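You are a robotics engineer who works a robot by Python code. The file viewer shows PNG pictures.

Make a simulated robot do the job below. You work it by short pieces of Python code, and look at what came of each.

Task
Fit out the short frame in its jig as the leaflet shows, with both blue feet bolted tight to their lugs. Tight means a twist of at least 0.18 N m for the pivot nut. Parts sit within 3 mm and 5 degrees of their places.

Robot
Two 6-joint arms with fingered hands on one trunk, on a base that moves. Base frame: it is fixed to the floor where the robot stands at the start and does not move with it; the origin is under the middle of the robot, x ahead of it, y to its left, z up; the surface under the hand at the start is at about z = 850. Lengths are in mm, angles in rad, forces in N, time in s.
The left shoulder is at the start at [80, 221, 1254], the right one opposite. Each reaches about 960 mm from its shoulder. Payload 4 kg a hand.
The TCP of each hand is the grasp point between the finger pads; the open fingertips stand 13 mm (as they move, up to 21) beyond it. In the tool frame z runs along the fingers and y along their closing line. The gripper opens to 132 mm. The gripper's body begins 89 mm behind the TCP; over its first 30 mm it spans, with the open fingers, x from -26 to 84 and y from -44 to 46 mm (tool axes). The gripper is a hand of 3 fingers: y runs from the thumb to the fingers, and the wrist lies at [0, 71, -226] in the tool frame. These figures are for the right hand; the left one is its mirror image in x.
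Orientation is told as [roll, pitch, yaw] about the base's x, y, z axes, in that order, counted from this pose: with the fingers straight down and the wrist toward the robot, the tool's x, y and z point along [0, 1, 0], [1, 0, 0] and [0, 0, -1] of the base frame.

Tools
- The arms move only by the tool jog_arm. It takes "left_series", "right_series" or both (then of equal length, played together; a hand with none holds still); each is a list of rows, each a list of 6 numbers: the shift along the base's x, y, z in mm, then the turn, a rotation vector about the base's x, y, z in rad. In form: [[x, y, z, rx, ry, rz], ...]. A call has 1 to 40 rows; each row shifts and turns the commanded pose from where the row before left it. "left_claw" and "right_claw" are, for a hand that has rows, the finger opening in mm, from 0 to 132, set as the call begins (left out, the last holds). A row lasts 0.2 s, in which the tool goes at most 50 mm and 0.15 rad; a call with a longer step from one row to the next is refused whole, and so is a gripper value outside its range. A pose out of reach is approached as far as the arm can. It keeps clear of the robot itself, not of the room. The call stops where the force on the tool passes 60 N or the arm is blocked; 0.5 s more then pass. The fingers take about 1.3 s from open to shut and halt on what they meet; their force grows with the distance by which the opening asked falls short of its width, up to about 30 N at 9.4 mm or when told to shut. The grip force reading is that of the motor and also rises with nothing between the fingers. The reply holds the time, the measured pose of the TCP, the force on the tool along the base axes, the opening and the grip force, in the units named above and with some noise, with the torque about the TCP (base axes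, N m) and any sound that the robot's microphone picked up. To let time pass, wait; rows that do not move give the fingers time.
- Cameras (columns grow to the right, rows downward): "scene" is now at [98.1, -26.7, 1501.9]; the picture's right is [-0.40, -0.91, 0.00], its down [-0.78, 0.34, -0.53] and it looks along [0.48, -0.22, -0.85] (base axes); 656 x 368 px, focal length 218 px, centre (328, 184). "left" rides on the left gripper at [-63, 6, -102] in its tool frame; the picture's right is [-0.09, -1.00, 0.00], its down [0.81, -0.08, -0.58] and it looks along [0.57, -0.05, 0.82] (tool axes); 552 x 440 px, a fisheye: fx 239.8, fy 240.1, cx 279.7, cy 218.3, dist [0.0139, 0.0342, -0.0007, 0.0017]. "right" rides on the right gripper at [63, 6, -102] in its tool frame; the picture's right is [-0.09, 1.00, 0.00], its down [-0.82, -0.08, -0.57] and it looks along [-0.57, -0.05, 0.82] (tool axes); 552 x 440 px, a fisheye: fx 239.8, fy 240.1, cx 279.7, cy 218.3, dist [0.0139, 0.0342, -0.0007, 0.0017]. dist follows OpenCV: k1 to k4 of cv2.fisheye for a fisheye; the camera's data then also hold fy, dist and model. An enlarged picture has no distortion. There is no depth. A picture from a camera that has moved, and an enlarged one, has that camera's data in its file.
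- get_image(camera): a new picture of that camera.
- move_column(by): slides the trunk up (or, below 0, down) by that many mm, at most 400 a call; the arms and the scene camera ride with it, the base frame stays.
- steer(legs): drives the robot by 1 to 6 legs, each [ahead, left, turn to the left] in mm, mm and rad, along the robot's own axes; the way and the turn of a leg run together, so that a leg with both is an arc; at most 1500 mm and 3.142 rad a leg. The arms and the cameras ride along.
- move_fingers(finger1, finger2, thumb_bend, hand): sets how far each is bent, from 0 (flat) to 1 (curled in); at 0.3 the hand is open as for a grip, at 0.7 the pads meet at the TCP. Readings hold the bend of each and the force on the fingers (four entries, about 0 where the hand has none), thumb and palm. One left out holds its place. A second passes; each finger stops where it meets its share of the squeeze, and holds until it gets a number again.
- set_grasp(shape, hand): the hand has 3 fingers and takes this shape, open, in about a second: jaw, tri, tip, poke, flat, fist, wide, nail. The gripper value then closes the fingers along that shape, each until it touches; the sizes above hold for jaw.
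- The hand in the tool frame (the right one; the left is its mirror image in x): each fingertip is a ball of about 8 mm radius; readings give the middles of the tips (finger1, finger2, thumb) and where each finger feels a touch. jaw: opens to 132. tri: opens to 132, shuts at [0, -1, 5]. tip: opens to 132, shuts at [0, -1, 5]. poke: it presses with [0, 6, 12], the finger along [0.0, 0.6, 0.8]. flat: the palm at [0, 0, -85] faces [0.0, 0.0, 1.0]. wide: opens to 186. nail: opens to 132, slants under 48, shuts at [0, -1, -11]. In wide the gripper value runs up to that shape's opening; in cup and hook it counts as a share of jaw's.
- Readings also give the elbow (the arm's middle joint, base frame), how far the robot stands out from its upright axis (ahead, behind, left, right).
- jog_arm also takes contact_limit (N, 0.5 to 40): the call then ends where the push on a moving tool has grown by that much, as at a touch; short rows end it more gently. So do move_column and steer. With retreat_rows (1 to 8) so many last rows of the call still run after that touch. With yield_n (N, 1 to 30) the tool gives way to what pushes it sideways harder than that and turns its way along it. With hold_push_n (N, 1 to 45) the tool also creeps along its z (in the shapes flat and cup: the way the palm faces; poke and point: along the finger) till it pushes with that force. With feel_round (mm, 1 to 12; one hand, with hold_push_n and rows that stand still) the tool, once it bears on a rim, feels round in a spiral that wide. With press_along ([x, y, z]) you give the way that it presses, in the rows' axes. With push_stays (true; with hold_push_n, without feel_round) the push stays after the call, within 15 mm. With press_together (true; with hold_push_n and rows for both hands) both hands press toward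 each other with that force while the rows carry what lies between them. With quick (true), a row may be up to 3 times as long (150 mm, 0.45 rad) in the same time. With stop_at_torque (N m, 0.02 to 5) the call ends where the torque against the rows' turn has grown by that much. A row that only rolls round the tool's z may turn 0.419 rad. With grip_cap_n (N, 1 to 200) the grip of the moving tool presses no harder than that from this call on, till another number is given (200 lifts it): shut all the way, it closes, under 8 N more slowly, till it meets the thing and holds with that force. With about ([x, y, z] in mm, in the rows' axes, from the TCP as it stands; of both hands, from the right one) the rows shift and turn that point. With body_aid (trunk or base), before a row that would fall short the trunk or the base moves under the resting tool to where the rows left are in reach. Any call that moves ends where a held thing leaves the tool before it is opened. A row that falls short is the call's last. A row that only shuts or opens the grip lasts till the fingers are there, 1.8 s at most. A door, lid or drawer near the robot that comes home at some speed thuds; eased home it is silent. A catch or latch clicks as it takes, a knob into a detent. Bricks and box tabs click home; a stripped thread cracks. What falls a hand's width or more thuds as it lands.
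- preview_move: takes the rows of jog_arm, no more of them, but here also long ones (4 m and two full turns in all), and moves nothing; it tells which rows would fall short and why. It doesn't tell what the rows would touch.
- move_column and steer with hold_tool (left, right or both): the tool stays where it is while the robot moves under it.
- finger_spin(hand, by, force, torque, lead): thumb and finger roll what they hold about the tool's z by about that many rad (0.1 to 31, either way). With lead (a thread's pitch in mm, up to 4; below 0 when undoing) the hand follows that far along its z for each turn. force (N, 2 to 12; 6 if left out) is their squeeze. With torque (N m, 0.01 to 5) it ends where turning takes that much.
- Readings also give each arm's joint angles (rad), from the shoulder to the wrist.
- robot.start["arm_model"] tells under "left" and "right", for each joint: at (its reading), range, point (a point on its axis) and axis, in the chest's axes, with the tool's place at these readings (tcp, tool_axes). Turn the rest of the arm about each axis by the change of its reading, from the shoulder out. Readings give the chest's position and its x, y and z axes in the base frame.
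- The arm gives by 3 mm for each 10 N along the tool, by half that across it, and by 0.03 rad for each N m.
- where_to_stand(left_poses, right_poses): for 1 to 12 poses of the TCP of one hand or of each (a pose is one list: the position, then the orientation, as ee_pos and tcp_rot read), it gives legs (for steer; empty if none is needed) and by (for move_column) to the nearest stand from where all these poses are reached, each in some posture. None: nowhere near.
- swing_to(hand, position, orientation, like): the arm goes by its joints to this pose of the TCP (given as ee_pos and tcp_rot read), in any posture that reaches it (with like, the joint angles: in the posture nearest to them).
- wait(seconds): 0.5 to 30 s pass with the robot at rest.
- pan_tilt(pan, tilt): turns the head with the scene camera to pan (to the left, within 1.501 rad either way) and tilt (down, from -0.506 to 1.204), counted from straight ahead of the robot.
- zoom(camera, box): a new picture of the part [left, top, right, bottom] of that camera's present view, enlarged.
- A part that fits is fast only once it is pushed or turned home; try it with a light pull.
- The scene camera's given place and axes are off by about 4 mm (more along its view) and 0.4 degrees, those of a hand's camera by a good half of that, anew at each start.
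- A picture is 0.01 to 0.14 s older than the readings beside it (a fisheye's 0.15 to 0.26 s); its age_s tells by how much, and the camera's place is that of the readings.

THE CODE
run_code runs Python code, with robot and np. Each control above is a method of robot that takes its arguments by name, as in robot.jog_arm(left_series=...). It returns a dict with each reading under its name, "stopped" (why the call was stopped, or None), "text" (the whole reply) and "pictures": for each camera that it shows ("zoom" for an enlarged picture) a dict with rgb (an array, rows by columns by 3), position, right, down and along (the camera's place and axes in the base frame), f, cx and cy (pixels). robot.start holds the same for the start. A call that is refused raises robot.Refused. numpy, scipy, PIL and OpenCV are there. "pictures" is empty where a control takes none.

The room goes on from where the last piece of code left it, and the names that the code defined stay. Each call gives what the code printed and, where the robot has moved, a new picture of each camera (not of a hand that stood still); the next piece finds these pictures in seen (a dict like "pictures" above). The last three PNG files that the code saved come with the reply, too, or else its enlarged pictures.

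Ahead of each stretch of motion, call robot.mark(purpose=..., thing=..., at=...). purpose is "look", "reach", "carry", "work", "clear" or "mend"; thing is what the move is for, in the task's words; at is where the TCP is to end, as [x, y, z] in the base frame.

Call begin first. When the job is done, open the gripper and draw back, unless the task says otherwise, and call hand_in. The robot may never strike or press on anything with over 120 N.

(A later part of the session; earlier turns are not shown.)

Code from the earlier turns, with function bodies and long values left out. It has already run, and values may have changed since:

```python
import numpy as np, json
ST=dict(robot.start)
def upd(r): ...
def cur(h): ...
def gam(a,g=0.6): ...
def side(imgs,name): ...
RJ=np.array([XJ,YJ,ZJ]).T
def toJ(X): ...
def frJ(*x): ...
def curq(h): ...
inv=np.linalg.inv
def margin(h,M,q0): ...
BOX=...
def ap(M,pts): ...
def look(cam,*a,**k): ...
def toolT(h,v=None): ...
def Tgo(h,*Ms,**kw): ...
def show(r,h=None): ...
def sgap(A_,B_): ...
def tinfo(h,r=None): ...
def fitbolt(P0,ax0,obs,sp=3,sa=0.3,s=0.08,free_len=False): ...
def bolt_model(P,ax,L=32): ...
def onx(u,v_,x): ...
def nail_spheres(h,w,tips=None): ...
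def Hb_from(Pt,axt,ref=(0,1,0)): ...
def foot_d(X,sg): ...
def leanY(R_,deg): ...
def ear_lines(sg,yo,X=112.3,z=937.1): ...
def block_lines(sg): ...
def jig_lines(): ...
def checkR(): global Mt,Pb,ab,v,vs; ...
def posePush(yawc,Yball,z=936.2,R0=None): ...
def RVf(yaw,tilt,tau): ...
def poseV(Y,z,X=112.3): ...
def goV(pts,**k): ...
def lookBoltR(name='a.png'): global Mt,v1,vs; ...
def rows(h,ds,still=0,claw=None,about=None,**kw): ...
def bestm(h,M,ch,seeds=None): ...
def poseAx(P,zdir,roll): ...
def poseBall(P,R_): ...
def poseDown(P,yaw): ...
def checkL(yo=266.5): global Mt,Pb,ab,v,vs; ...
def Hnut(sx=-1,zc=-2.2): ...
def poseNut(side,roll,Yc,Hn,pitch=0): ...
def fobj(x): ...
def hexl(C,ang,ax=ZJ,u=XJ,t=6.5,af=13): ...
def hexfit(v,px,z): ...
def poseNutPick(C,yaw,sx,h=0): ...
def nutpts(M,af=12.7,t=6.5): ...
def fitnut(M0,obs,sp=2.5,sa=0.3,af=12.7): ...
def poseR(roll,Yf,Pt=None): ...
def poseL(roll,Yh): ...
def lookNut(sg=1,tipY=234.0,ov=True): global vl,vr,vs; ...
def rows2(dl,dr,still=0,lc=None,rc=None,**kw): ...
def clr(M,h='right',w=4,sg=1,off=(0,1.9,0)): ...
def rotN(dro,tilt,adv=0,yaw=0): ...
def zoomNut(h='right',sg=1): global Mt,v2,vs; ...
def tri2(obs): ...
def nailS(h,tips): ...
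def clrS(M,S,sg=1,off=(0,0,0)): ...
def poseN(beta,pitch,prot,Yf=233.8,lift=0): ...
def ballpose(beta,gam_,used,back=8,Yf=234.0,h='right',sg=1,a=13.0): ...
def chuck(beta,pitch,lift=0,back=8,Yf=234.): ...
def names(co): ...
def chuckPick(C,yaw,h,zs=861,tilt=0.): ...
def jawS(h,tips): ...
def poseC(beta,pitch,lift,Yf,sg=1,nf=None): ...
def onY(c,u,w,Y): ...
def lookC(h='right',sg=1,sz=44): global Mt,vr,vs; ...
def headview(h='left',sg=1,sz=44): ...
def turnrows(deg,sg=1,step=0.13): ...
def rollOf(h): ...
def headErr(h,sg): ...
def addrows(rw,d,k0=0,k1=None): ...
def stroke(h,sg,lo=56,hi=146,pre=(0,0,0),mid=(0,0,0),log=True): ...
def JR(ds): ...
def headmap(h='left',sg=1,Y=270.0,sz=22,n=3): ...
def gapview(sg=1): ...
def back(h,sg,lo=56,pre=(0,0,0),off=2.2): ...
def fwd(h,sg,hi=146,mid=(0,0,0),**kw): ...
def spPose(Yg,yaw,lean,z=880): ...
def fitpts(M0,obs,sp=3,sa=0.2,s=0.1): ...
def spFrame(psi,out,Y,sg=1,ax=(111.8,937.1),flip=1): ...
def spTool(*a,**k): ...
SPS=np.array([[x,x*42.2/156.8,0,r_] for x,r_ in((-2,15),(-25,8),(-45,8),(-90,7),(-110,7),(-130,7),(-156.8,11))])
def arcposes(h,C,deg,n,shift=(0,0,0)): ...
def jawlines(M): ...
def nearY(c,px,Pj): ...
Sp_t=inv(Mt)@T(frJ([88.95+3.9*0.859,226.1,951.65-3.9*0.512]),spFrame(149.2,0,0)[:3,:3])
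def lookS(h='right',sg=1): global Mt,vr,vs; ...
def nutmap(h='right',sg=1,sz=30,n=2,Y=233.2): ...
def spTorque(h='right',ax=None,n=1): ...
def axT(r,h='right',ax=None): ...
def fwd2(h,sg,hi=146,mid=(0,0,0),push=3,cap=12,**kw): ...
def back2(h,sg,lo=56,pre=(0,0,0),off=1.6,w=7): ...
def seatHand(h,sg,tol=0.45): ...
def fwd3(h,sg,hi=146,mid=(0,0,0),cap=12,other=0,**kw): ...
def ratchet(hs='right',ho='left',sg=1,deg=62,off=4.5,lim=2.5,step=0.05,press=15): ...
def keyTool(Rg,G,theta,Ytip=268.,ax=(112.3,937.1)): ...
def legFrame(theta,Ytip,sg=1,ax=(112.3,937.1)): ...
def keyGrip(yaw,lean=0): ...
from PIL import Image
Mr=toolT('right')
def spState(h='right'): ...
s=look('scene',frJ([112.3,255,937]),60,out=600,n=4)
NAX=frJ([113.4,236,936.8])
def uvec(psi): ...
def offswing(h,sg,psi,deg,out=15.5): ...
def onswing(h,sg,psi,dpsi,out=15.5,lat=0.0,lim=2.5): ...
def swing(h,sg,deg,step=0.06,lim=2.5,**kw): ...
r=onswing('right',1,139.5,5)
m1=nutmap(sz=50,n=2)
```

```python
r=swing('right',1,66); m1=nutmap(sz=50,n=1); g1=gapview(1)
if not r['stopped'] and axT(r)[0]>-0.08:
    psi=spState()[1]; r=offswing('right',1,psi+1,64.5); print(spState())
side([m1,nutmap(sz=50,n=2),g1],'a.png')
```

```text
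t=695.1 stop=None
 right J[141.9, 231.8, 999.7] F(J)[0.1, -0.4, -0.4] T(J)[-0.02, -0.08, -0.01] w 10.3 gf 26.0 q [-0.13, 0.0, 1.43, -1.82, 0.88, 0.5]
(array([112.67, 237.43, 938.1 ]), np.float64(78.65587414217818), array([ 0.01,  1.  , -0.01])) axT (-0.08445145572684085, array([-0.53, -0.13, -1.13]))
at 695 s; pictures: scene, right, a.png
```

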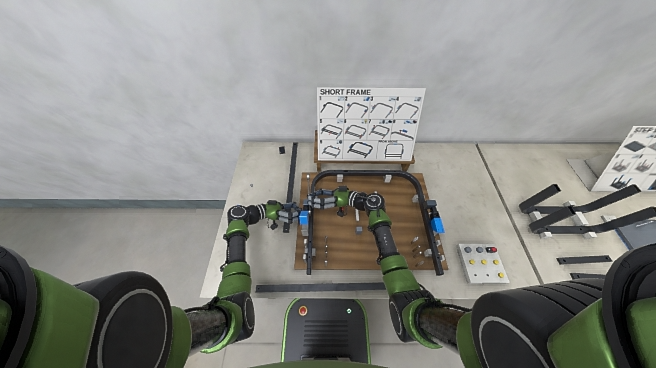

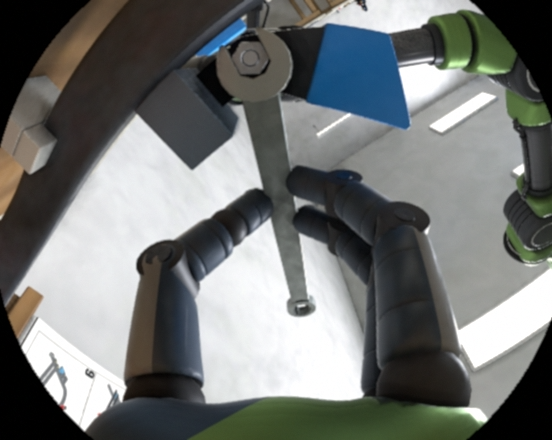

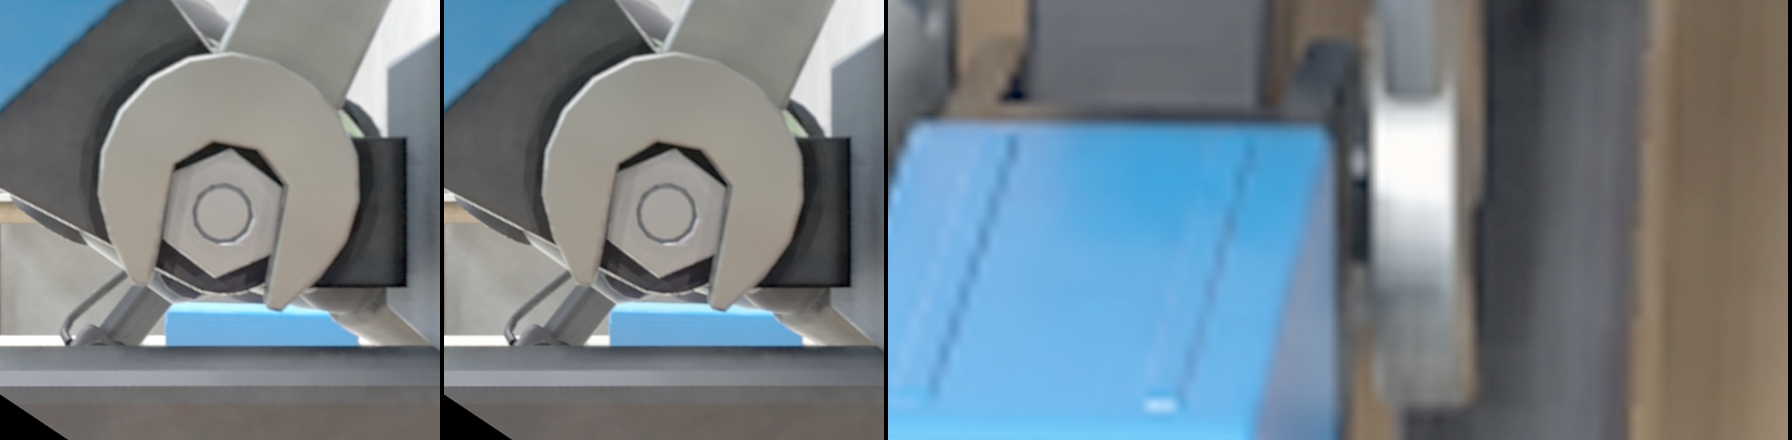

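```python
s=look('scene',frJ([90,255,950]),200,out=640,n=3); l=look('left',frJ([85,262,950]),190,out=640,n=2); q=look('right',frJ([85,240,950]),170,out=640,n=2)
side([gam(s['rgb']),gam(l['rgb']),gam(q['rgb'])],'a.png')
print({k:BOX[k] for k in ['footL','wedgeL','earL','lugL','cradL','stopsL']})
```

```text
{'footL': ([25, 240, 909], [85, 267, 951.5]), 'wedgeL': ([42, 241, 860], [56, 266, 928]), 'earL': ([85, 240.5, 922], [123, 266.5, 948.5]), 'lugL': ([102, 246, 927], [136, 261.3, 947.3]), 'cradL': ([56, 241, 860], [85, 266, 914]), 'stopsL': ([-65, 241, 860], [10, 250, 931])}
at 695 s; pictures: a.png
```

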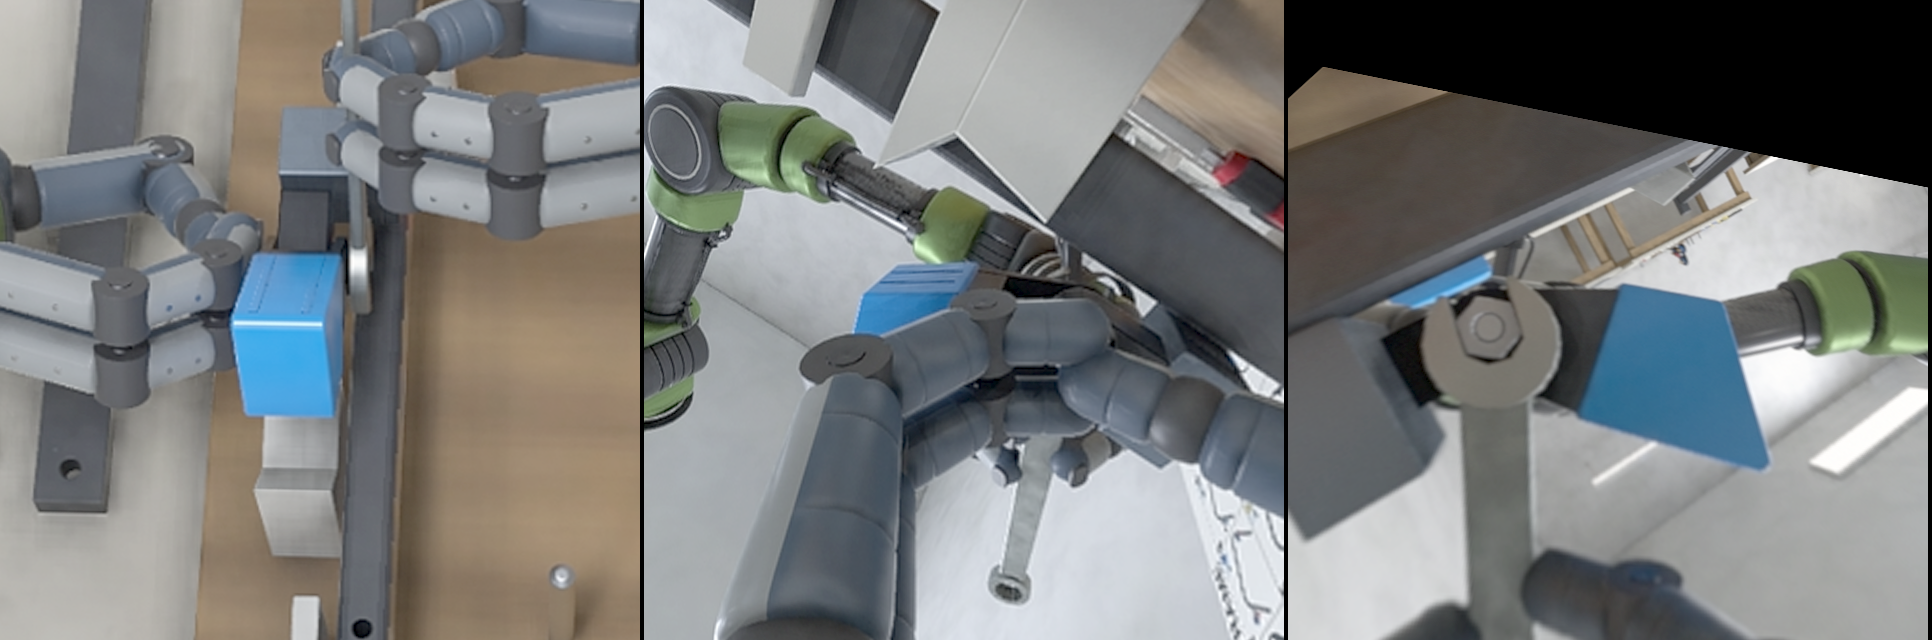

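```python
robot.mark(purpose='mend',thing='left foot: swing it back down onto its rest',at=frJ([75,230,998]).round().tolist())
rw=[(0,0,0)]+turnrows(55,1,0.085)+[(0,0,0)]*2
lw=[(0,5,0),(0,8,0),(0,4,0)]+[(0,0,0)]*(len(rw)-3)
r=robot.jog_arm(right_series=JR(rw),left_series=JR(lw),about=(NAX-cur('right')[0]).round(2).tolist()); show(r); print(spState(),axT(r))
s=look('scene',frJ([90,255,950]),200,out=600,n=3); q=look('right',frJ([85,240,940]),170,out=600,n=2)
side([gam(s['rgb']),gam(q['rgb']),nutmap(sz=50)],'a.png')
```

```text
t=698.4 stop=None
 left J[110.9, 273.9, 936.1] F(J)[0.3, -0.9, 0.3] T(J)[-0.0, 0.01, -0.01] w 0.3 gf 12.4 q [0.31, -0.01, 1.32, 1.24, -1.24, -2.86]
 right J[78.4, 230.1, 996.6] F(J)[0.5, 0.1, 1.1] T(J)[0.0, -0.01, -0.05] w 10.4 gf 25.6 q [-0.16, -0.12, 1.4, -1.05, 1.0, -0.89]
(array([111.94, 236.35, 936.88]), np.float64(133.5135183513468), array([0.01, 1.  , 0.  ])) (0.02174258952601373, array([0.27, 0.33, 0.45]))
at 698 s; pictures: scene, right, left, a.png
```

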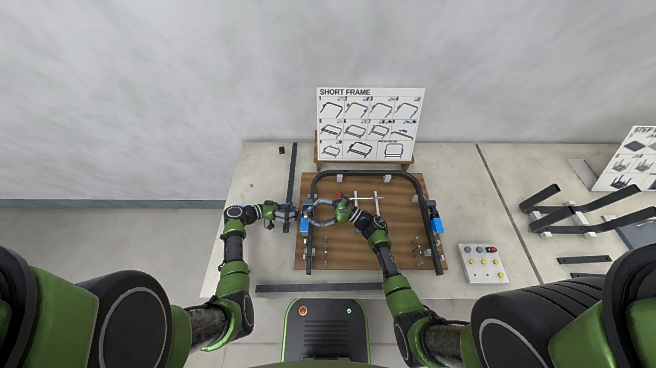

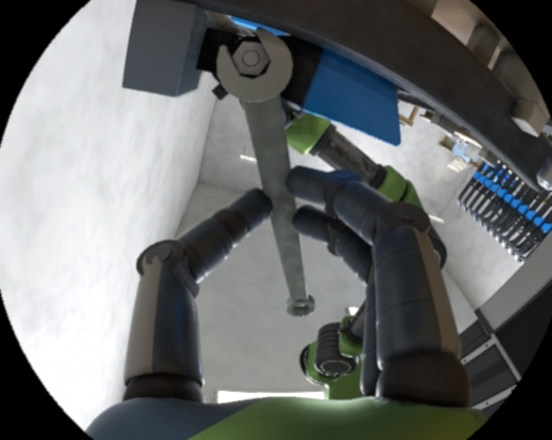

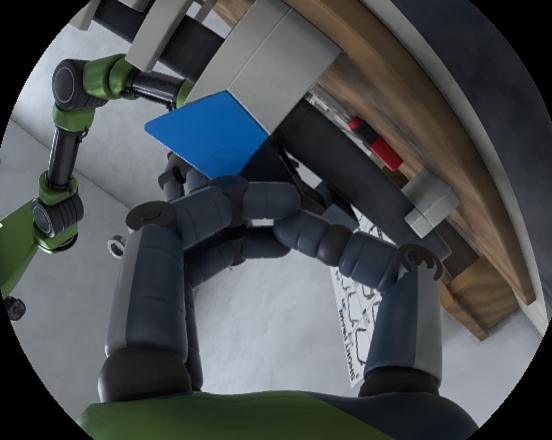

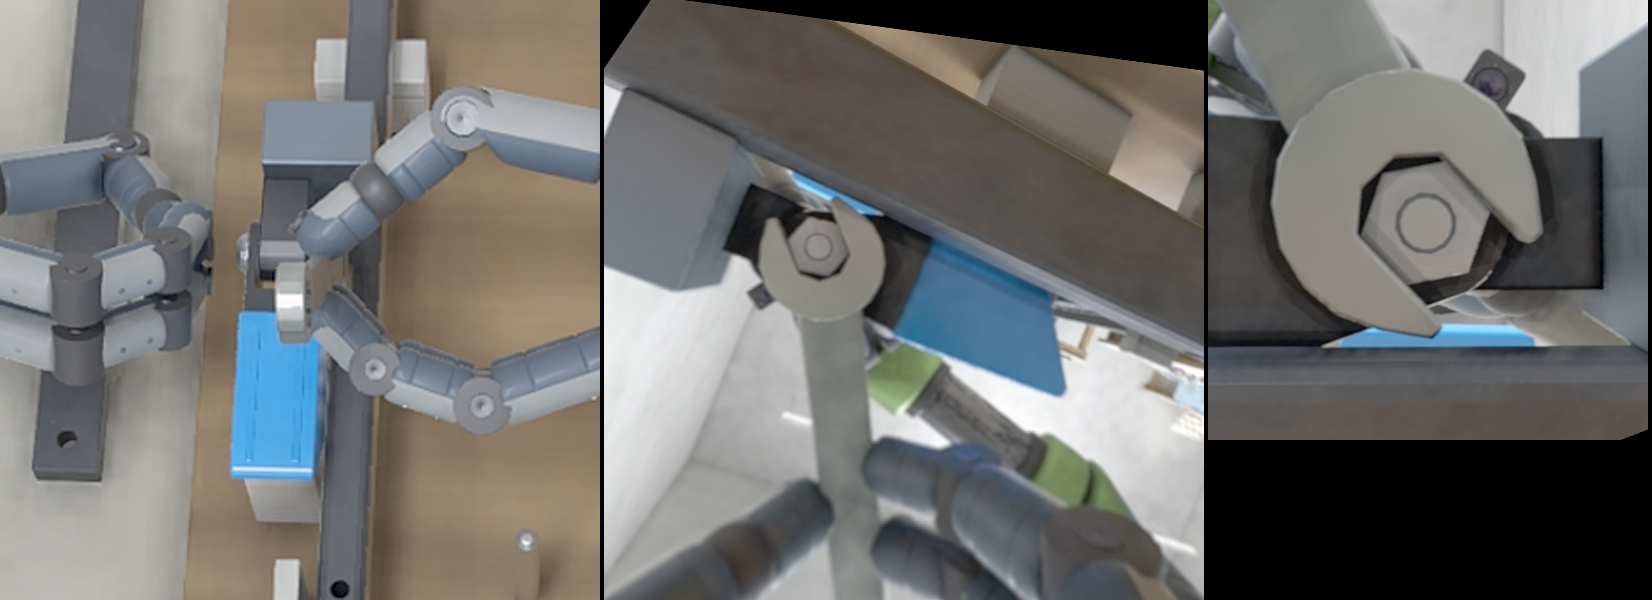

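```python
SL=nailS('left',ST['left_fingertips']); Ml=toolT('left'); Mr=toolT('right')
SR=np.vstack([jawS('right',ST['right_fingertips']),SPS]) if SPS.shape[1]==4 else None
WR=np.c_[ap(Mr,SR[:,:3]),SR[:,3]]
def at(M,P): N=M.copy(); N[:3,3]=frJ(P); return N
for P in [(111,278,940),(85,278,968),(60,272,978),(50,252,976),(50,250,970),(50,250,967),(45,250,967)]:
    M=at(Ml,P); W=np.c_[ap(M,SL[:,:3]),SL[:,3]]
    print(P,clrS(M,SL)[0].round(1),round(clrS(M,SL)[1]),'to right',round(sgap(W,WR),1),margin('left',M,curq('left'))[0].round(2))
print(toJ(Ml[:3,3]),[toJ(x).round(1) for x in ap(Ml,np.array(ST['left_fingertips']))])
hm0=headmap(); side([hm0],'a.png')
```

```text
(111, 278, 940) [16.8 16.6 17.6] 871 to right 36.5 0.15
(85, 278, 968) [18.  29.8 21.8] 899 to right 42.1 0.23
(60, 272, 978) [18.  34.3 23.3] 909 to right 37.3 0.26
(50, 252, 976) [ 7.9 28.2  9.7] 907 to right 19.8 0.25
(50, 250, 970) [ 1.9 22.2  3.9] 901 to right 18.8 0.25
(50, 250, 967) [-1.1 19.2  1.4] 898 to right 18.9 0.24
(45, 250, 967) [-1.1 19.2  1.4] 898 to right 21.6 0.24
[111.11 274.11 935.82] [array([103.5, 287.4, 927. ]), array([116.8, 286.9, 947.3]), array([116.2, 288.8, 933.8])]
at 698 s; pictures: a.png
```

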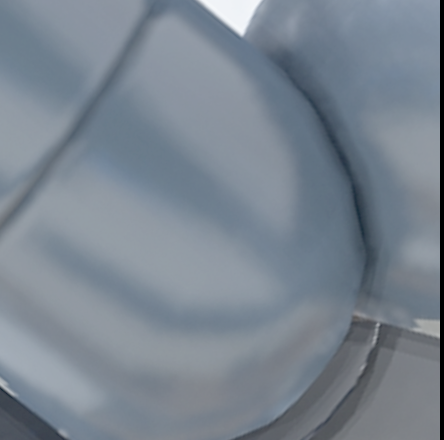

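```python
robot.mark(purpose='reach',thing='left foot, to hold it down while the nut is tightened',at=frJ([48,246,968]).round().tolist())
Tgo('left',at(Ml,(100,279,955)),at(Ml,(65,272,981)),at(Ml,(48,246,977)),dl=22,r=15,still=1)
r=rows('left',[(0,0,-2.5)]*6,contact_limit=4); tinfo('left',r)
r=robot.wait(seconds=0.5); show(r)
hm0=headmap(); s=look('scene',frJ([90,255,950]),160,out=600,n=2); l=look('left',frJ([90,262,945]),120,out=600,n=2)
side([gam(s['rgb']),gam(l['rgb']),hm0],'a.png')
```

```text
left: 5 rows, ik err 0.0000, margins [1.52 0.24 0.92 1.62 0.69 0.14], end q [ 0.29 -0.22  0.    1.65  1.21 -1.26 -2.73], elbow zmin 1107
t=699.9 stop=None
 left J[47.7, 245.8, 977.6] F(J)[-0.2, 0.4, -0.6] T(J)[0.03, 0.01, 0.03] w 0.3 gf 12.3 q [0.29, -0.22, 1.66, 1.21, -1.26, -2.73]
  left J [ 47.7 245.8 977.6]  miss(J) [-0.   0.   0.3] rot miss [ 2. -0. -1.]
t=701.6 stop=stopped in row 6 (left hand): the force on the tool changed by as much as was asked; the commanded pose now lies on the row's line, as far along as the tool got
 left J[50.8, 247.3, 968.9] F(J)[-1.0, 1.2, 1.6] T(J)[0.08, -0.02, 0.03] w 0.3 gf 11.7 q [0.29, -0.22, 1.62, 1.21, -1.25, -2.75]
  >> stopped in row 6 (left hand): the force on the tool changed by as much as was asked; the commanded pose now lies on the row's line, as far along as the tool got
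  tipsJ [[42.8, 259.9, 959.7], [56.3, 260.1, 980.1], [54.6, 262.5, 967.5]] TCP [ 50.6 247.4 968.6]
   ['left_touch: [-, -, [-6.2, -26.9, -19.0]]'] tips [[-12.4, 1.9, -11.8], [12.0, 1.8, -13.4], [0.4, -3.7, -15.3]] F [0.0, 0.0, 0.1, 0.0, 1.6, 0.0]
t=702.1 stop=None
 left J[50.6, 247.3, 969.0] F(J)[1.2, 0.9, 1.7] T(J)[0.04, -0.05, 0.04] w 0.3 gf 12.1 q [0.29, -0.22, 1.62, 1.22, -1.25, -2.75]
 right J[79.2, 229.3, 996.8] F(J)[1.6, 0.0, 0.5] T(J)[-0.02, -0.03, -0.01] w 10.8 gf 25.7 q [-0.16, -0.12, 1.4, -1.05, 1.0, -0.89]
at 702 s; pictures: scene, left, a.png
```

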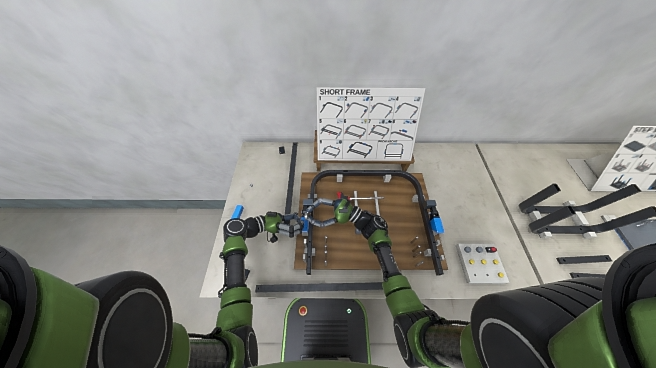

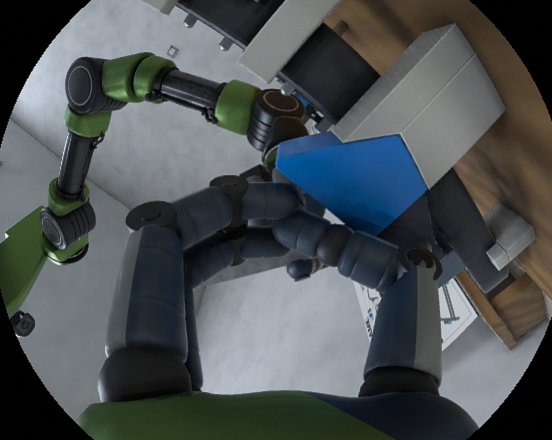

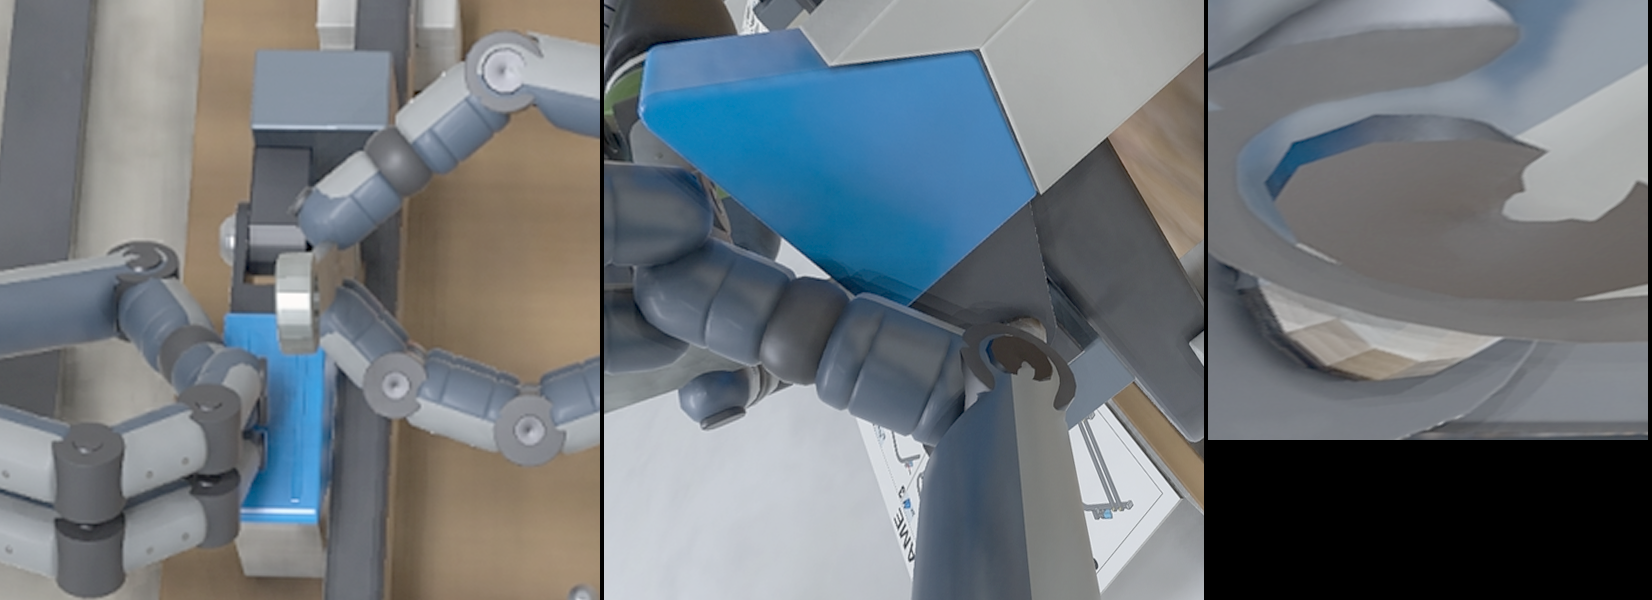

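```python
r=rows('left',[(0,0,-2.2)],still=2); tinfo('left',r)
robot.mark(purpose='work',thing='left pivot nut: tighten it with the spanner',at=frJ([110,230,1003]).round().tolist())
def tight(h,sg,deg,lim):
    n=max(1,int(np.ceil(np.radians(abs(deg))/0.025))); r=robot.jog_arm(**{h+'_series':JR([(0,0,0,0,sg*np.radians(deg)/n,0)]*n)},about=(NAX-cur(h)[0]).round(2).tolist(),contact_limit=lim); show(r)
    w=robot.wait(seconds=0.6); upd(w); o='left' if h=='right' else 'right'
    print(spState(h),'axT',axT(w,h),'other',axT(w,o)); return r
w=robot.wait(seconds=0.6); upd(w); print('zero',axT(w),axT(w,'left')); m0=nutmap(sz=36,n=3)
r=tight('right',1,25,3.5); side([m0,nutmap(sz=36,n=3)],'a.png')
```

```text
t=702.8 stop=None
 left J[48.5, 247.0, 967.4] F(J)[0.3, 3.6, 6.1] T(J)[0.15, -0.12, 0.06] w 0.3 gf 12.1 q [0.29, -0.22, 1.62, 1.22, -1.25, -2.76]
  tipsJ [[40.9, 259.8, 958.6], [54.3, 260.0, 979.1], [52.7, 262.5, 966.4]] TCP [ 48.6 247.3 967.5]
   ['left_touch: [-, -, [-5.2, -25.8, -19.2]]'] tips [[-12.4, 1.9, -11.8], [12.0, 1.8, -13.4], [0.4, -3.7, -15.3]] F [0.0, 0.1, 0.0, 0.0, 6.1, 0.0]
zero (-0.005854074730361874, array([ 0.73,  0.46, -0.05])) (0.21537331115161076, array([-0.62,  3.3 ,  5.49]))
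t=707.6 stop=None
 left J[48.9, 247.3, 967.2] F(J)[0.8, 2.6, 5.6] T(J)[0.19, -0.12, 0.07] w 0.3 gf 11.6 q [0.29, -0.22, 1.62, 1.22, -1.25, -2.76]
 right J[108.7, 229.0, 1006.8] F(J)[-2.1, -0.2, -2.0] T(J)[0.05, -0.05, -0.01] w 10.8 gf 26.4 q [-0.14, -0.08, 1.46, -1.39, 0.84, -0.25]
(array([112.64, 235.4 , 936.79]), np.float64(108.20330530252957), array([0.01, 1.  , 0.  ])) axT (-0.10289409167625384, array([-0.5 ,  0.02, -1.75])) other (0.2215115021966594, array([0.6 , 3.55, 5.65]))
at 708 s; pictures: scene, right, a.png
```

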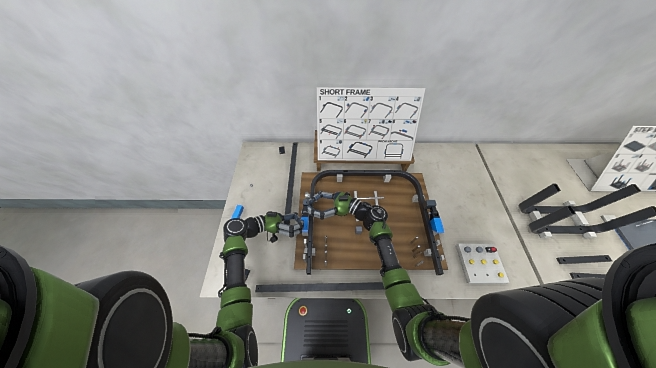

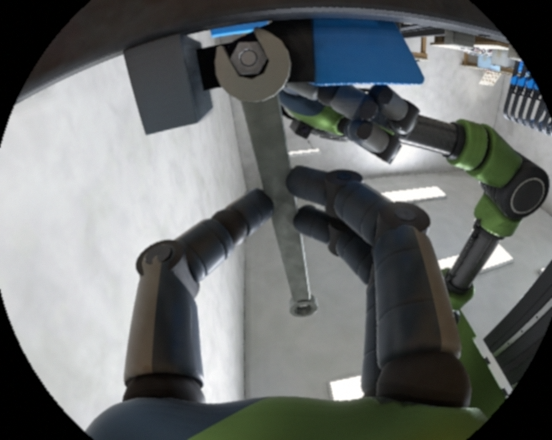

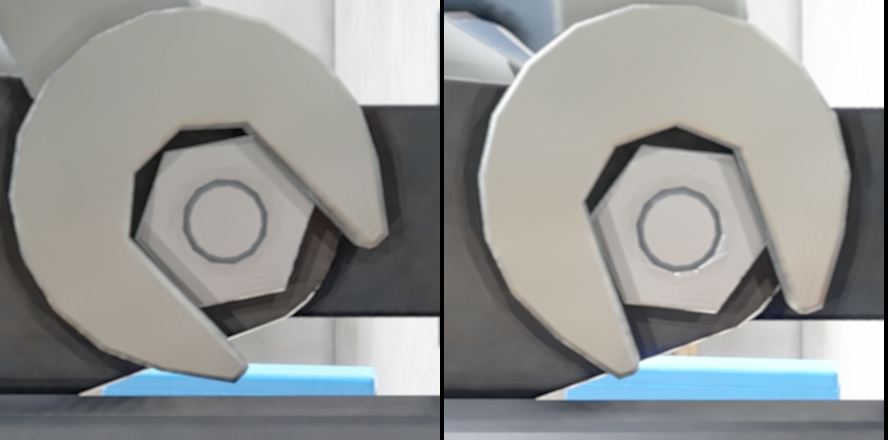

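```python
def tipmap(h='right',sg=1,n=4): 
    a=nutmap(h,sg,sz=16,n=n).astype(float); g=a.mean(2); lo,hi=np.percentile(g,[2,98]); return np.clip((a-lo)/(hi-lo)*255,0,255).astype(np.uint8)
ims=[tipmap()]; hs=[headmap(n=2)]
for k in range(2):
    r=tight('right',1,14,3.5); ims.append(tipmap()); hs.append(headmap(n=2))
    if r['stopped']: break
Image.fromarray(np.vstack([np.hstack(ims),np.hstack(hs)])).save('a.png')
```

```text
t=710.6 stop=None
 left J[48.9, 247.4, 967.2] F(J)[0.7, 3.3, 5.1] T(J)[0.15, -0.1, 0.05] w 0.3 gf 12.4 q [0.29, -0.22, 1.62, 1.22, -1.25, -2.76]
 right J[124.3, 228.6, 1006.1] F(J)[-1.1, 0.0, -1.9] T(J)[0.01, -0.05, -0.03] w 10.9 gf 26.5 q [-0.14, -0.05, 1.46, -1.61, 0.82, 0.12]
(array([112.72, 234.74, 937.93]), np.float64(94.54987135305134), array([ 0.01,  1.  , -0.  ])) axT (-0.13107738159142523, array([-1.26, -0.  , -2.85])) other (0.2460617550103044, array([0.56, 3.26, 5.04]))
t=713.7 stop=None
 left J[48.9, 247.5, 967.2] F(J)[0.8, 3.5, 5.7] T(J)[0.13, -0.1, 0.07] w 0.3 gf 12.3 q [0.29, -0.22, 1.62, 1.22, -1.25, -2.76]
 right J[141.0, 229.8, 1000.1] F(J)[-3.1, -1.1, -2.4] T(J)[-0.0, -0.12, 0.0] w 10.9 gf 26.1 q [-0.13, 0.0, 1.42, -1.8, 0.87, 0.46]
(array([113.08, 235.96, 937.25]), np.float64(80.20683022491369), array([ 0.01,  1.  , -0.  ])) axT (-0.26398672356311925, array([-3.25, -0.14, -2.39])) other (0.23622858006962522, array([1.2 , 3.52, 5.11]))
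at 714 s; pictures: scene, right, a.png
```

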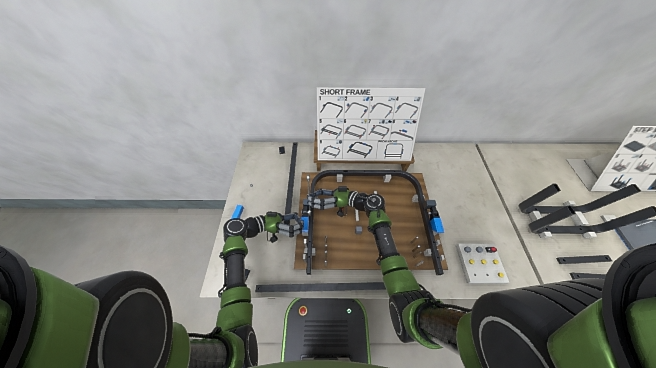

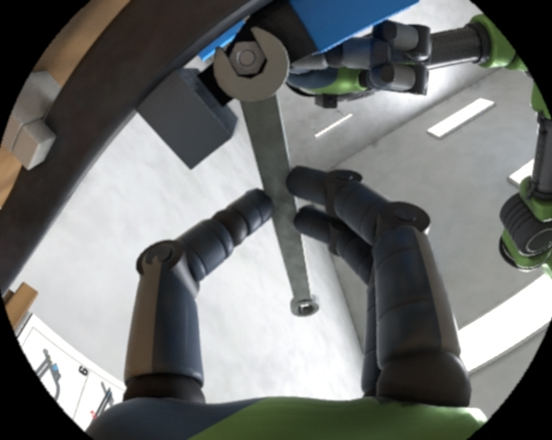

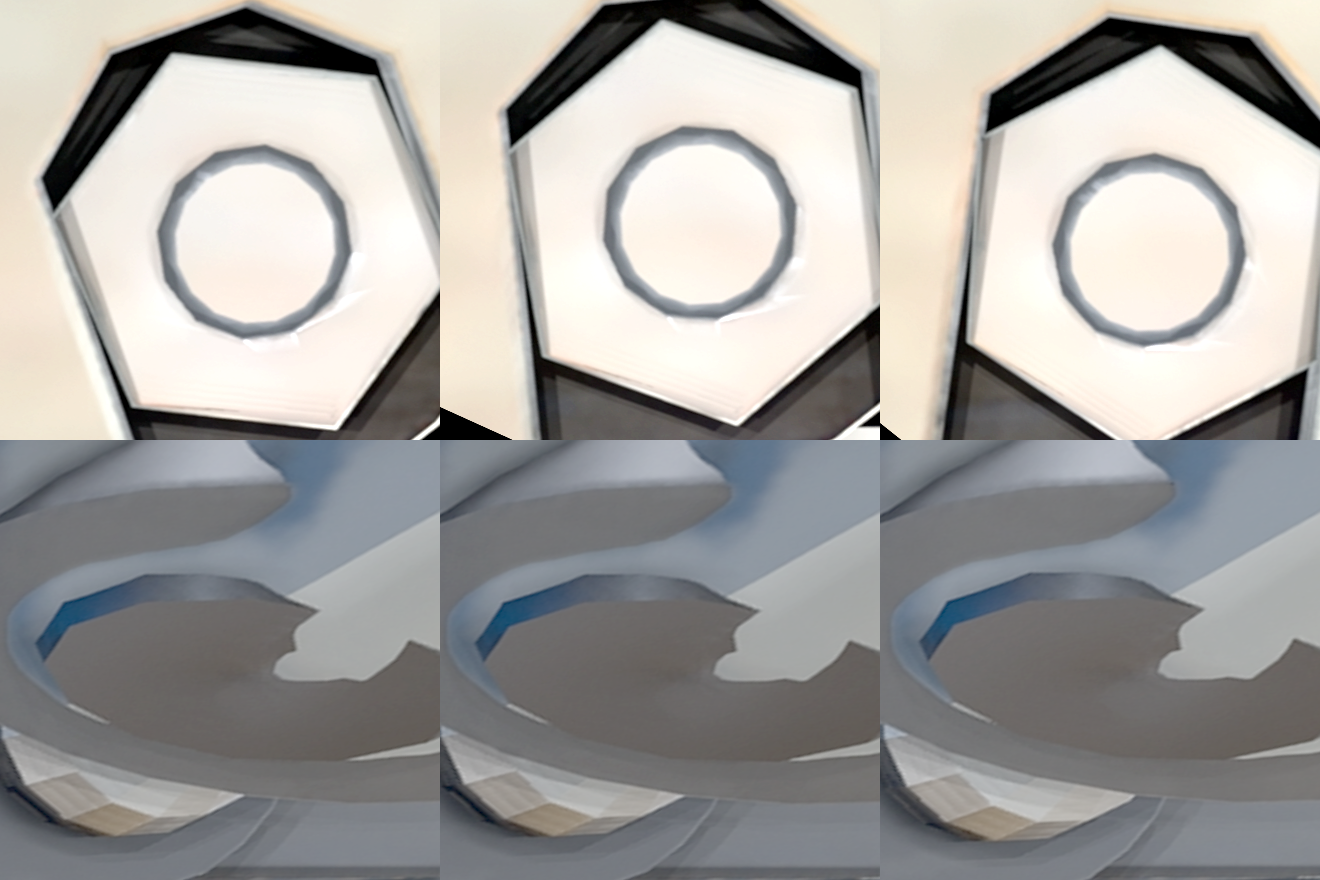

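```python
def nails(tips,kind):
    o=[]
    for k,tp in enumerate(np.array(tips,float)):
        if kind=='nail': a=np.radians(15 if k<2 else 37); d=np.array([0,-np.cos(a) if k<2 else np.cos(a),np.sin(a)]); n_=np.array([0,np.sin(a) if k<2 else -np.sin(a),np.cos(a)])
        else: a=np.radians(np.interp(abs(tp[1]),[4,15.3,70],[50,43,-10]) if k<2 else np.interp(abs(tp[1]),[4,16,74],[37,30,-15])); s_=-1 if k<2 else 1; d=np.array([0,s_*np.sin(a),np.cos(a)]); n_=np.array([0,-s_*np.cos(a),np.sin(a)])
        for x in(-3,3): o.append(np.r_[tp+d*5+n_*6.5+[x,0,0],3])
    return np.array(o)
Ml=toolT('left'); SL=np.vstack([nailS('left',ST['left_fingertips']),nails(ST['left_fingertips'],'nail')]); WL=np.c_[ap(Ml,SL[:,:3]),SL[:,3]]
SR=np.vstack([jawS('right',ST['right_fingertips']),nails(ST['right_fingertips'],'jaw'),SPS])
for psi,out in[(120,15),(135,15),(147,15),(147,8),(147,0),(135,0)]:
    M=spTool(psi,out,235.5,ax=(113,936.9)); W=np.c_[ap(M,SR[:,:3]),SR[:,3]]; D=np.linalg.norm(W[:,None,:3]-WL[None,:,:3],axis=2)-W[:,None,3]-WL[None,:,3]
    i,j=np.unravel_index(D.argmin(),D.shape); print(psi,out,D.min().round(1),i,j,toJ(W[i,:3]).round(),toJ(WL[j,:3]).round())
```

```text
120 15 23.5 54 56 [ 77. 240. 999.] [ 59. 253. 979.]
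135 15 9.4 54 56 [ 62. 240. 987.] [ 59. 253. 979.]
147 15 7.5 54 55 [ 53. 240. 975.] [ 55. 253. 974.]
147 8 7.4 53 55 [ 55. 240. 976.] [ 55. 253. 974.]
147 0 8.9 53 55 [ 62. 240. 972.] [ 55. 253. 974.]
135 0 11.5 53 56 [ 70. 240. 982.] [ 59. 253. 979.]
at 714 s; pictures: none, as the robot has not moved
```

```python
NAX=frJ([113.0,236,936.8])
r=offswing('right',1,83,65); print(spState()); side([nutmap(sz=50,n=3)],'a.png')
```

```text
t=717.1 stop=None
 left J[47.9, 247.4, 966.9] F(J)[-0.1, 2.7, 2.8] T(J)[0.09, -0.06, 0.06] w 0.3 gf 11.9 q [0.29, -0.22, 1.62, 1.22, -1.25, -2.76]
 right J[54.6, 229.9, 997.9] F(J)[-1.5, 0.1, 2.0] T(J)[0.02, -0.02, 0.01] w 11.4 gf 26.0 q [-0.17, -0.16, 1.41, -0.96, 1.1, -1.12]
(array([ 99.24, 235.57, 946.46]), np.float64(145.10866941760585), array([0.01, 1.  , 0.01]))
at 717 s; pictures: scene, right, a.png
```

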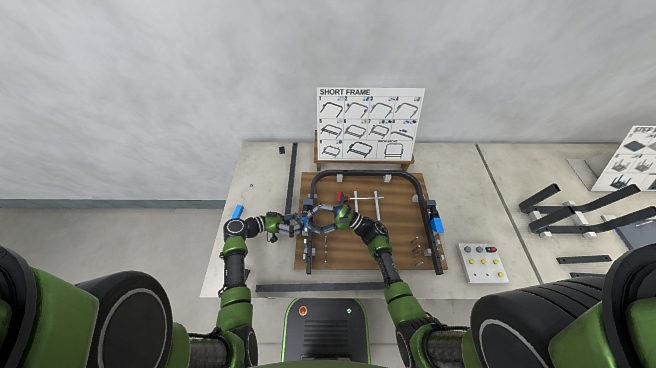

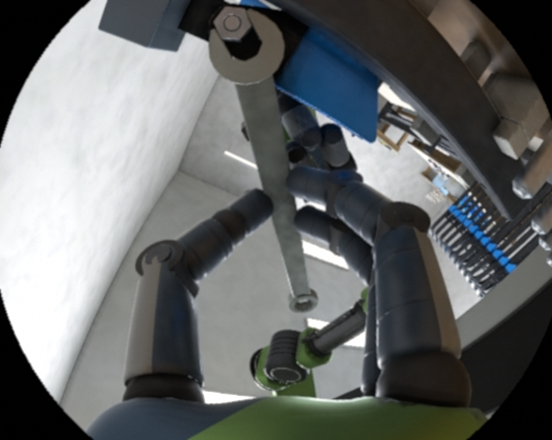

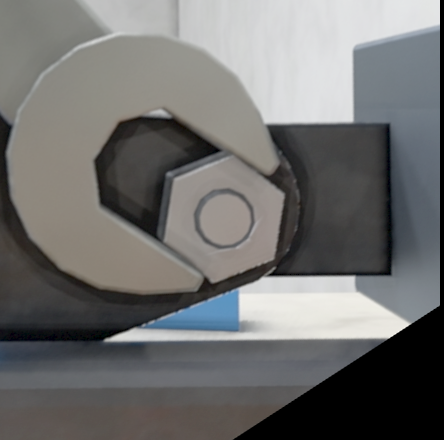

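```python
Mr=toolT('right'); Sj=Mr@Sp_t; Sp_t_old=Sp_t.copy(); SPS_old=SPS.copy()
Sj2=Sj.copy(); Sj2[:3,3]=frJ([106.3,toJ(Sj[:3,3])[1],941.6]); Sp_t=inv(Mr)@Sj2
SPS=np.c_[ap(Sp_t@inv(Sp_t_old),SPS_old[:,:3]),SPS_old[:,3]]; print(Sp_t.round(2))
robot.mark(purpose='mend',thing='left pivot nut: tighten it again',at=frJ([140,230,1008]).round().tolist())
r=robot.jog_arm(right_series=JR([tuple(-uvec(145)*7.6/3)]*3+[(0,0,0)]*2),contact_limit=4); show(r); print(spState())
g0=gapview(1); m0=nutmap(sz=36,n=2); h0=headmap(n=2)
side([m0,h0,g0],'a.png')
```

```text
[[ 0.95  0.33  0.01 76.36]
 [-0.32  0.94 -0.1  -8.82]
 [-0.04  0.09  0.99  4.77]
 [ 0.    0.    0.    1.  ]]
t=718.8 stop=None
 left J[48.9, 247.5, 968.3] F(J)[-0.7, 3.9, 2.6] T(J)[0.09, -0.02, 0.07] w 0.3 gf 11.9 q [0.29, -0.22, 1.62, 1.22, -1.25, -2.76]
 right J[60.1, 229.7, 993.3] F(J)[-0.6, 0.3, 0.8] T(J)[-0.01, -0.02, -0.03] w 11.4 gf 26.3 q [-0.16, -0.13, 1.38, -0.96, 1.11, -1.13]
(array([112.06, 235.71, 936.79]), np.float64(145.0584391874477), array([0.01, 1.  , 0.01]))
at 719 s; pictures: scene, right, a.png
```

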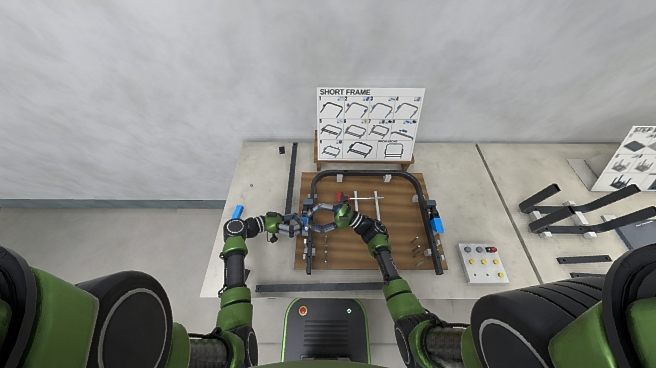

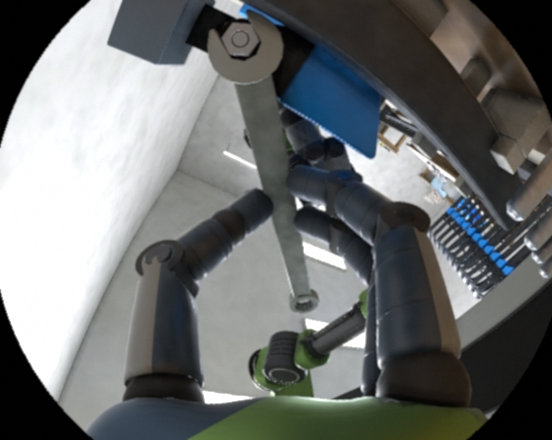

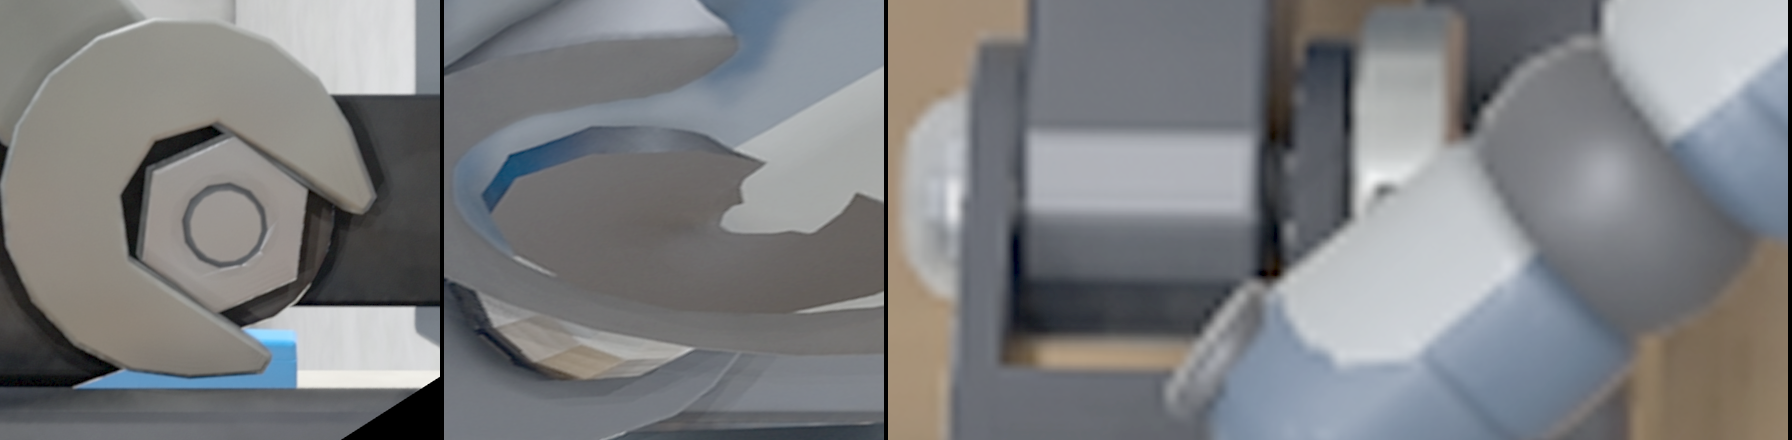

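```python
r=rows('left',[(0,0,-1.5)],still=0)
r=swing('right',1,68,step=0.07,lim=6); m0=nutmap(sz=36,n=2); h0=headmap(n=2)
upd(robot.jog_arm(right_series=JR([(0,0,0,0,-np.radians(3.5),0)]*2+[(0,0,0)]*3),about=(NAX-cur('right')[0]).round(2).tolist())); print('unloaded',spState(),axT(ST))
m1=nutmap(sz=36,n=2)
side([m0,m1,h0],'a.png')
```

```text
t=719.6 stop=None
 left J[49.3, 248.0, 966.2] F(J)[-0.3, 5.2, 5.7] T(J)[0.14, -0.05, 0.15] w 0.3 gf 12.1 q [0.29, -0.22, 1.61, 1.22, -1.25, -2.76]
t=724.1 stop=None
 right J[145.5, 229.1, 1006.7] F(J)[-2.1, 0.3, -2.1] T(J)[-0.01, -0.08, -0.02] w 11.5 gf 25.7 q [-0.13, 0.02, 1.43, -1.85, 0.9, 0.56]
(array([112.53, 235.25, 937.13]), np.float64(77.18973608675081), array([ 0.01,  1.  , -0.  ])) axT (-0.1656469581873297, array([-2.3 ,  0.03, -2.37]))
unloaded (array([113.73, 237.5 , 937.41]), np.float64(84.15648112549742), array([ 0.01,  1.  , -0.  ])) (0.010239341430941795, array([ 0.62, -0.19, -0.44]))
at 725 s; pictures: scene, right, a.png
```

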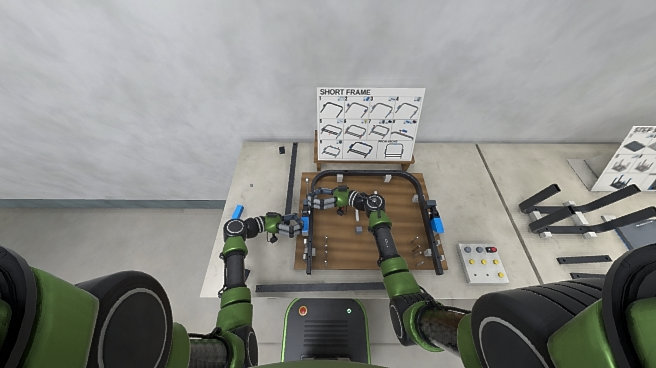

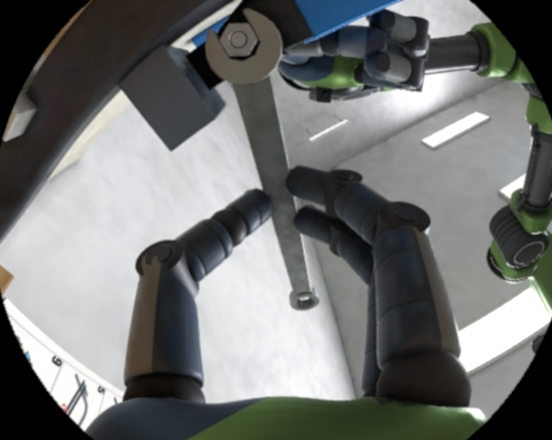

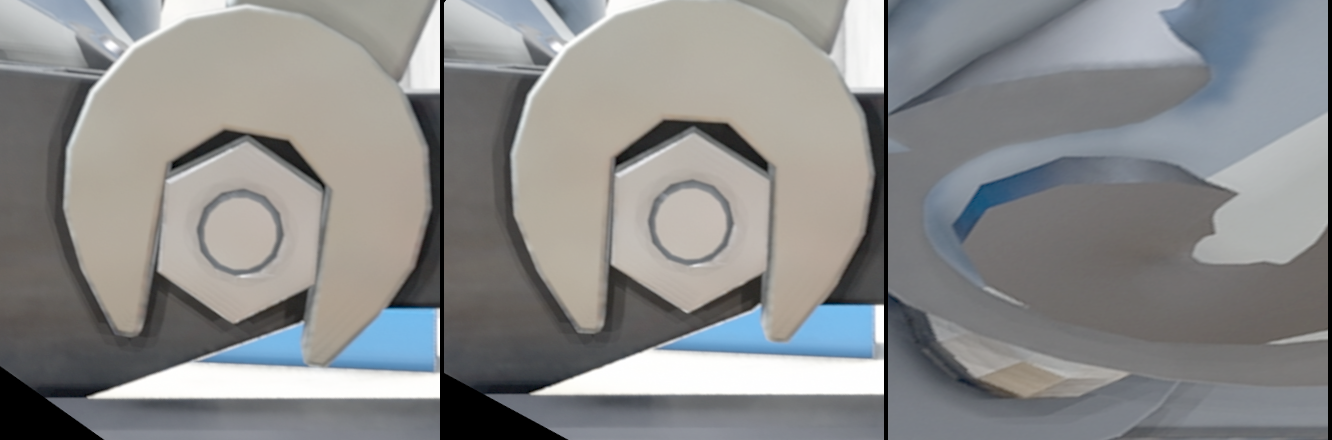

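```python
robot.mark(purpose='work',thing='left pivot nut: tighten it with the spanner',at=frJ([95,230,1012]).round().tolist())
u=uvec(87.5); r=robot.jog_arm(right_series=JR([tuple(u*15.5/4+np.array([0,-0.3,0]))]*4),contact_limit=5); show(r,'right')
if not r['stopped']:
    r=robot.jog_arm(right_series=JR(turnrows(60,1,0.14)+[(0,0,0)]*2),about=(NAX-cur('right')[0]).round(2).tolist()); show(r,'right')
print(spState()); side([nutmap(sz=50,n=3)],'a.png')
```

```text
t=726.6 stop=None
 right J[137.8, 229.7, 1026.0] F(J)[-0.4, -0.2, -0.4] T(J)[0.01, -0.01, -0.01] w 11.9 gf 26.4 q [-0.13, -0.02, 1.52, -1.81, 0.87, 0.47]
t=728.9 stop=None
 right J[48.7, 229.9, 1000.5] F(J)[0.7, 1.0, -0.4] T(J)[0.01, -0.01, -0.02] w 11.9 gf 25.8 q [-0.17, -0.18, 1.45, -0.97, 1.08, -1.1]
(array([100.14, 236.18, 943.22]), np.float64(144.29722302543902), array([0.01, 1.  , 0.01]))
at 729 s; pictures: scene, right, a.png
```

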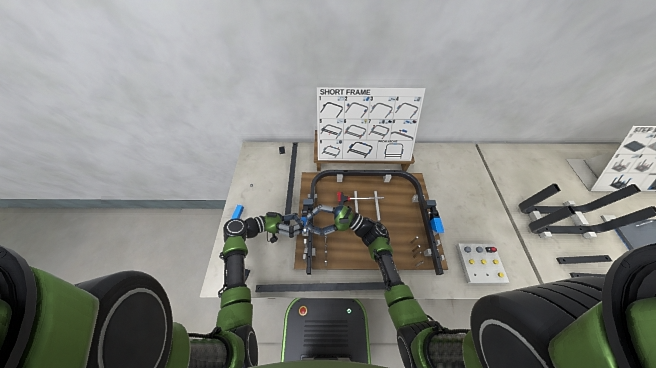

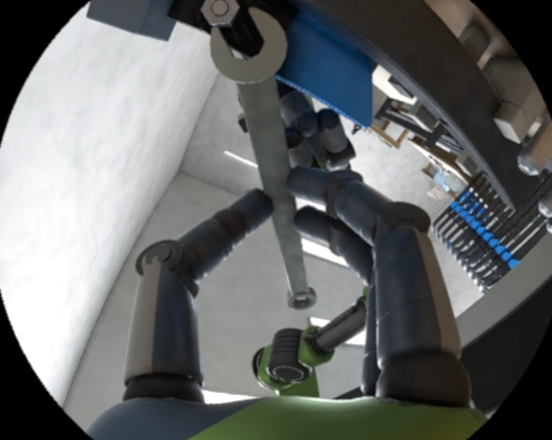

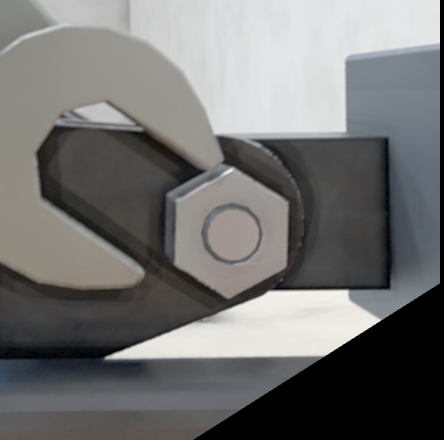

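```python
r=onswing('right',1,146.6,1.8,out=14.6,lat=-1.8,lim=4); m0=nutmap(sz=36,n=2); side([m0],'a.png')
```

```text
t=731.7 stop=None
 right J[59.8, 229.5, 994.2] F(J)[-0.4, -0.6, -0.3] T(J)[-0.01, 0.03, -0.02] w 11.6 gf 26.2 q [-0.16, -0.14, 1.38, -0.96, 1.12, -1.15]
(array([112.65, 235.76, 938.18]), np.float64(145.999579838539), array([0.01, 1.  , 0.  ]))
at 732 s; pictures: scene, right, a.png
```

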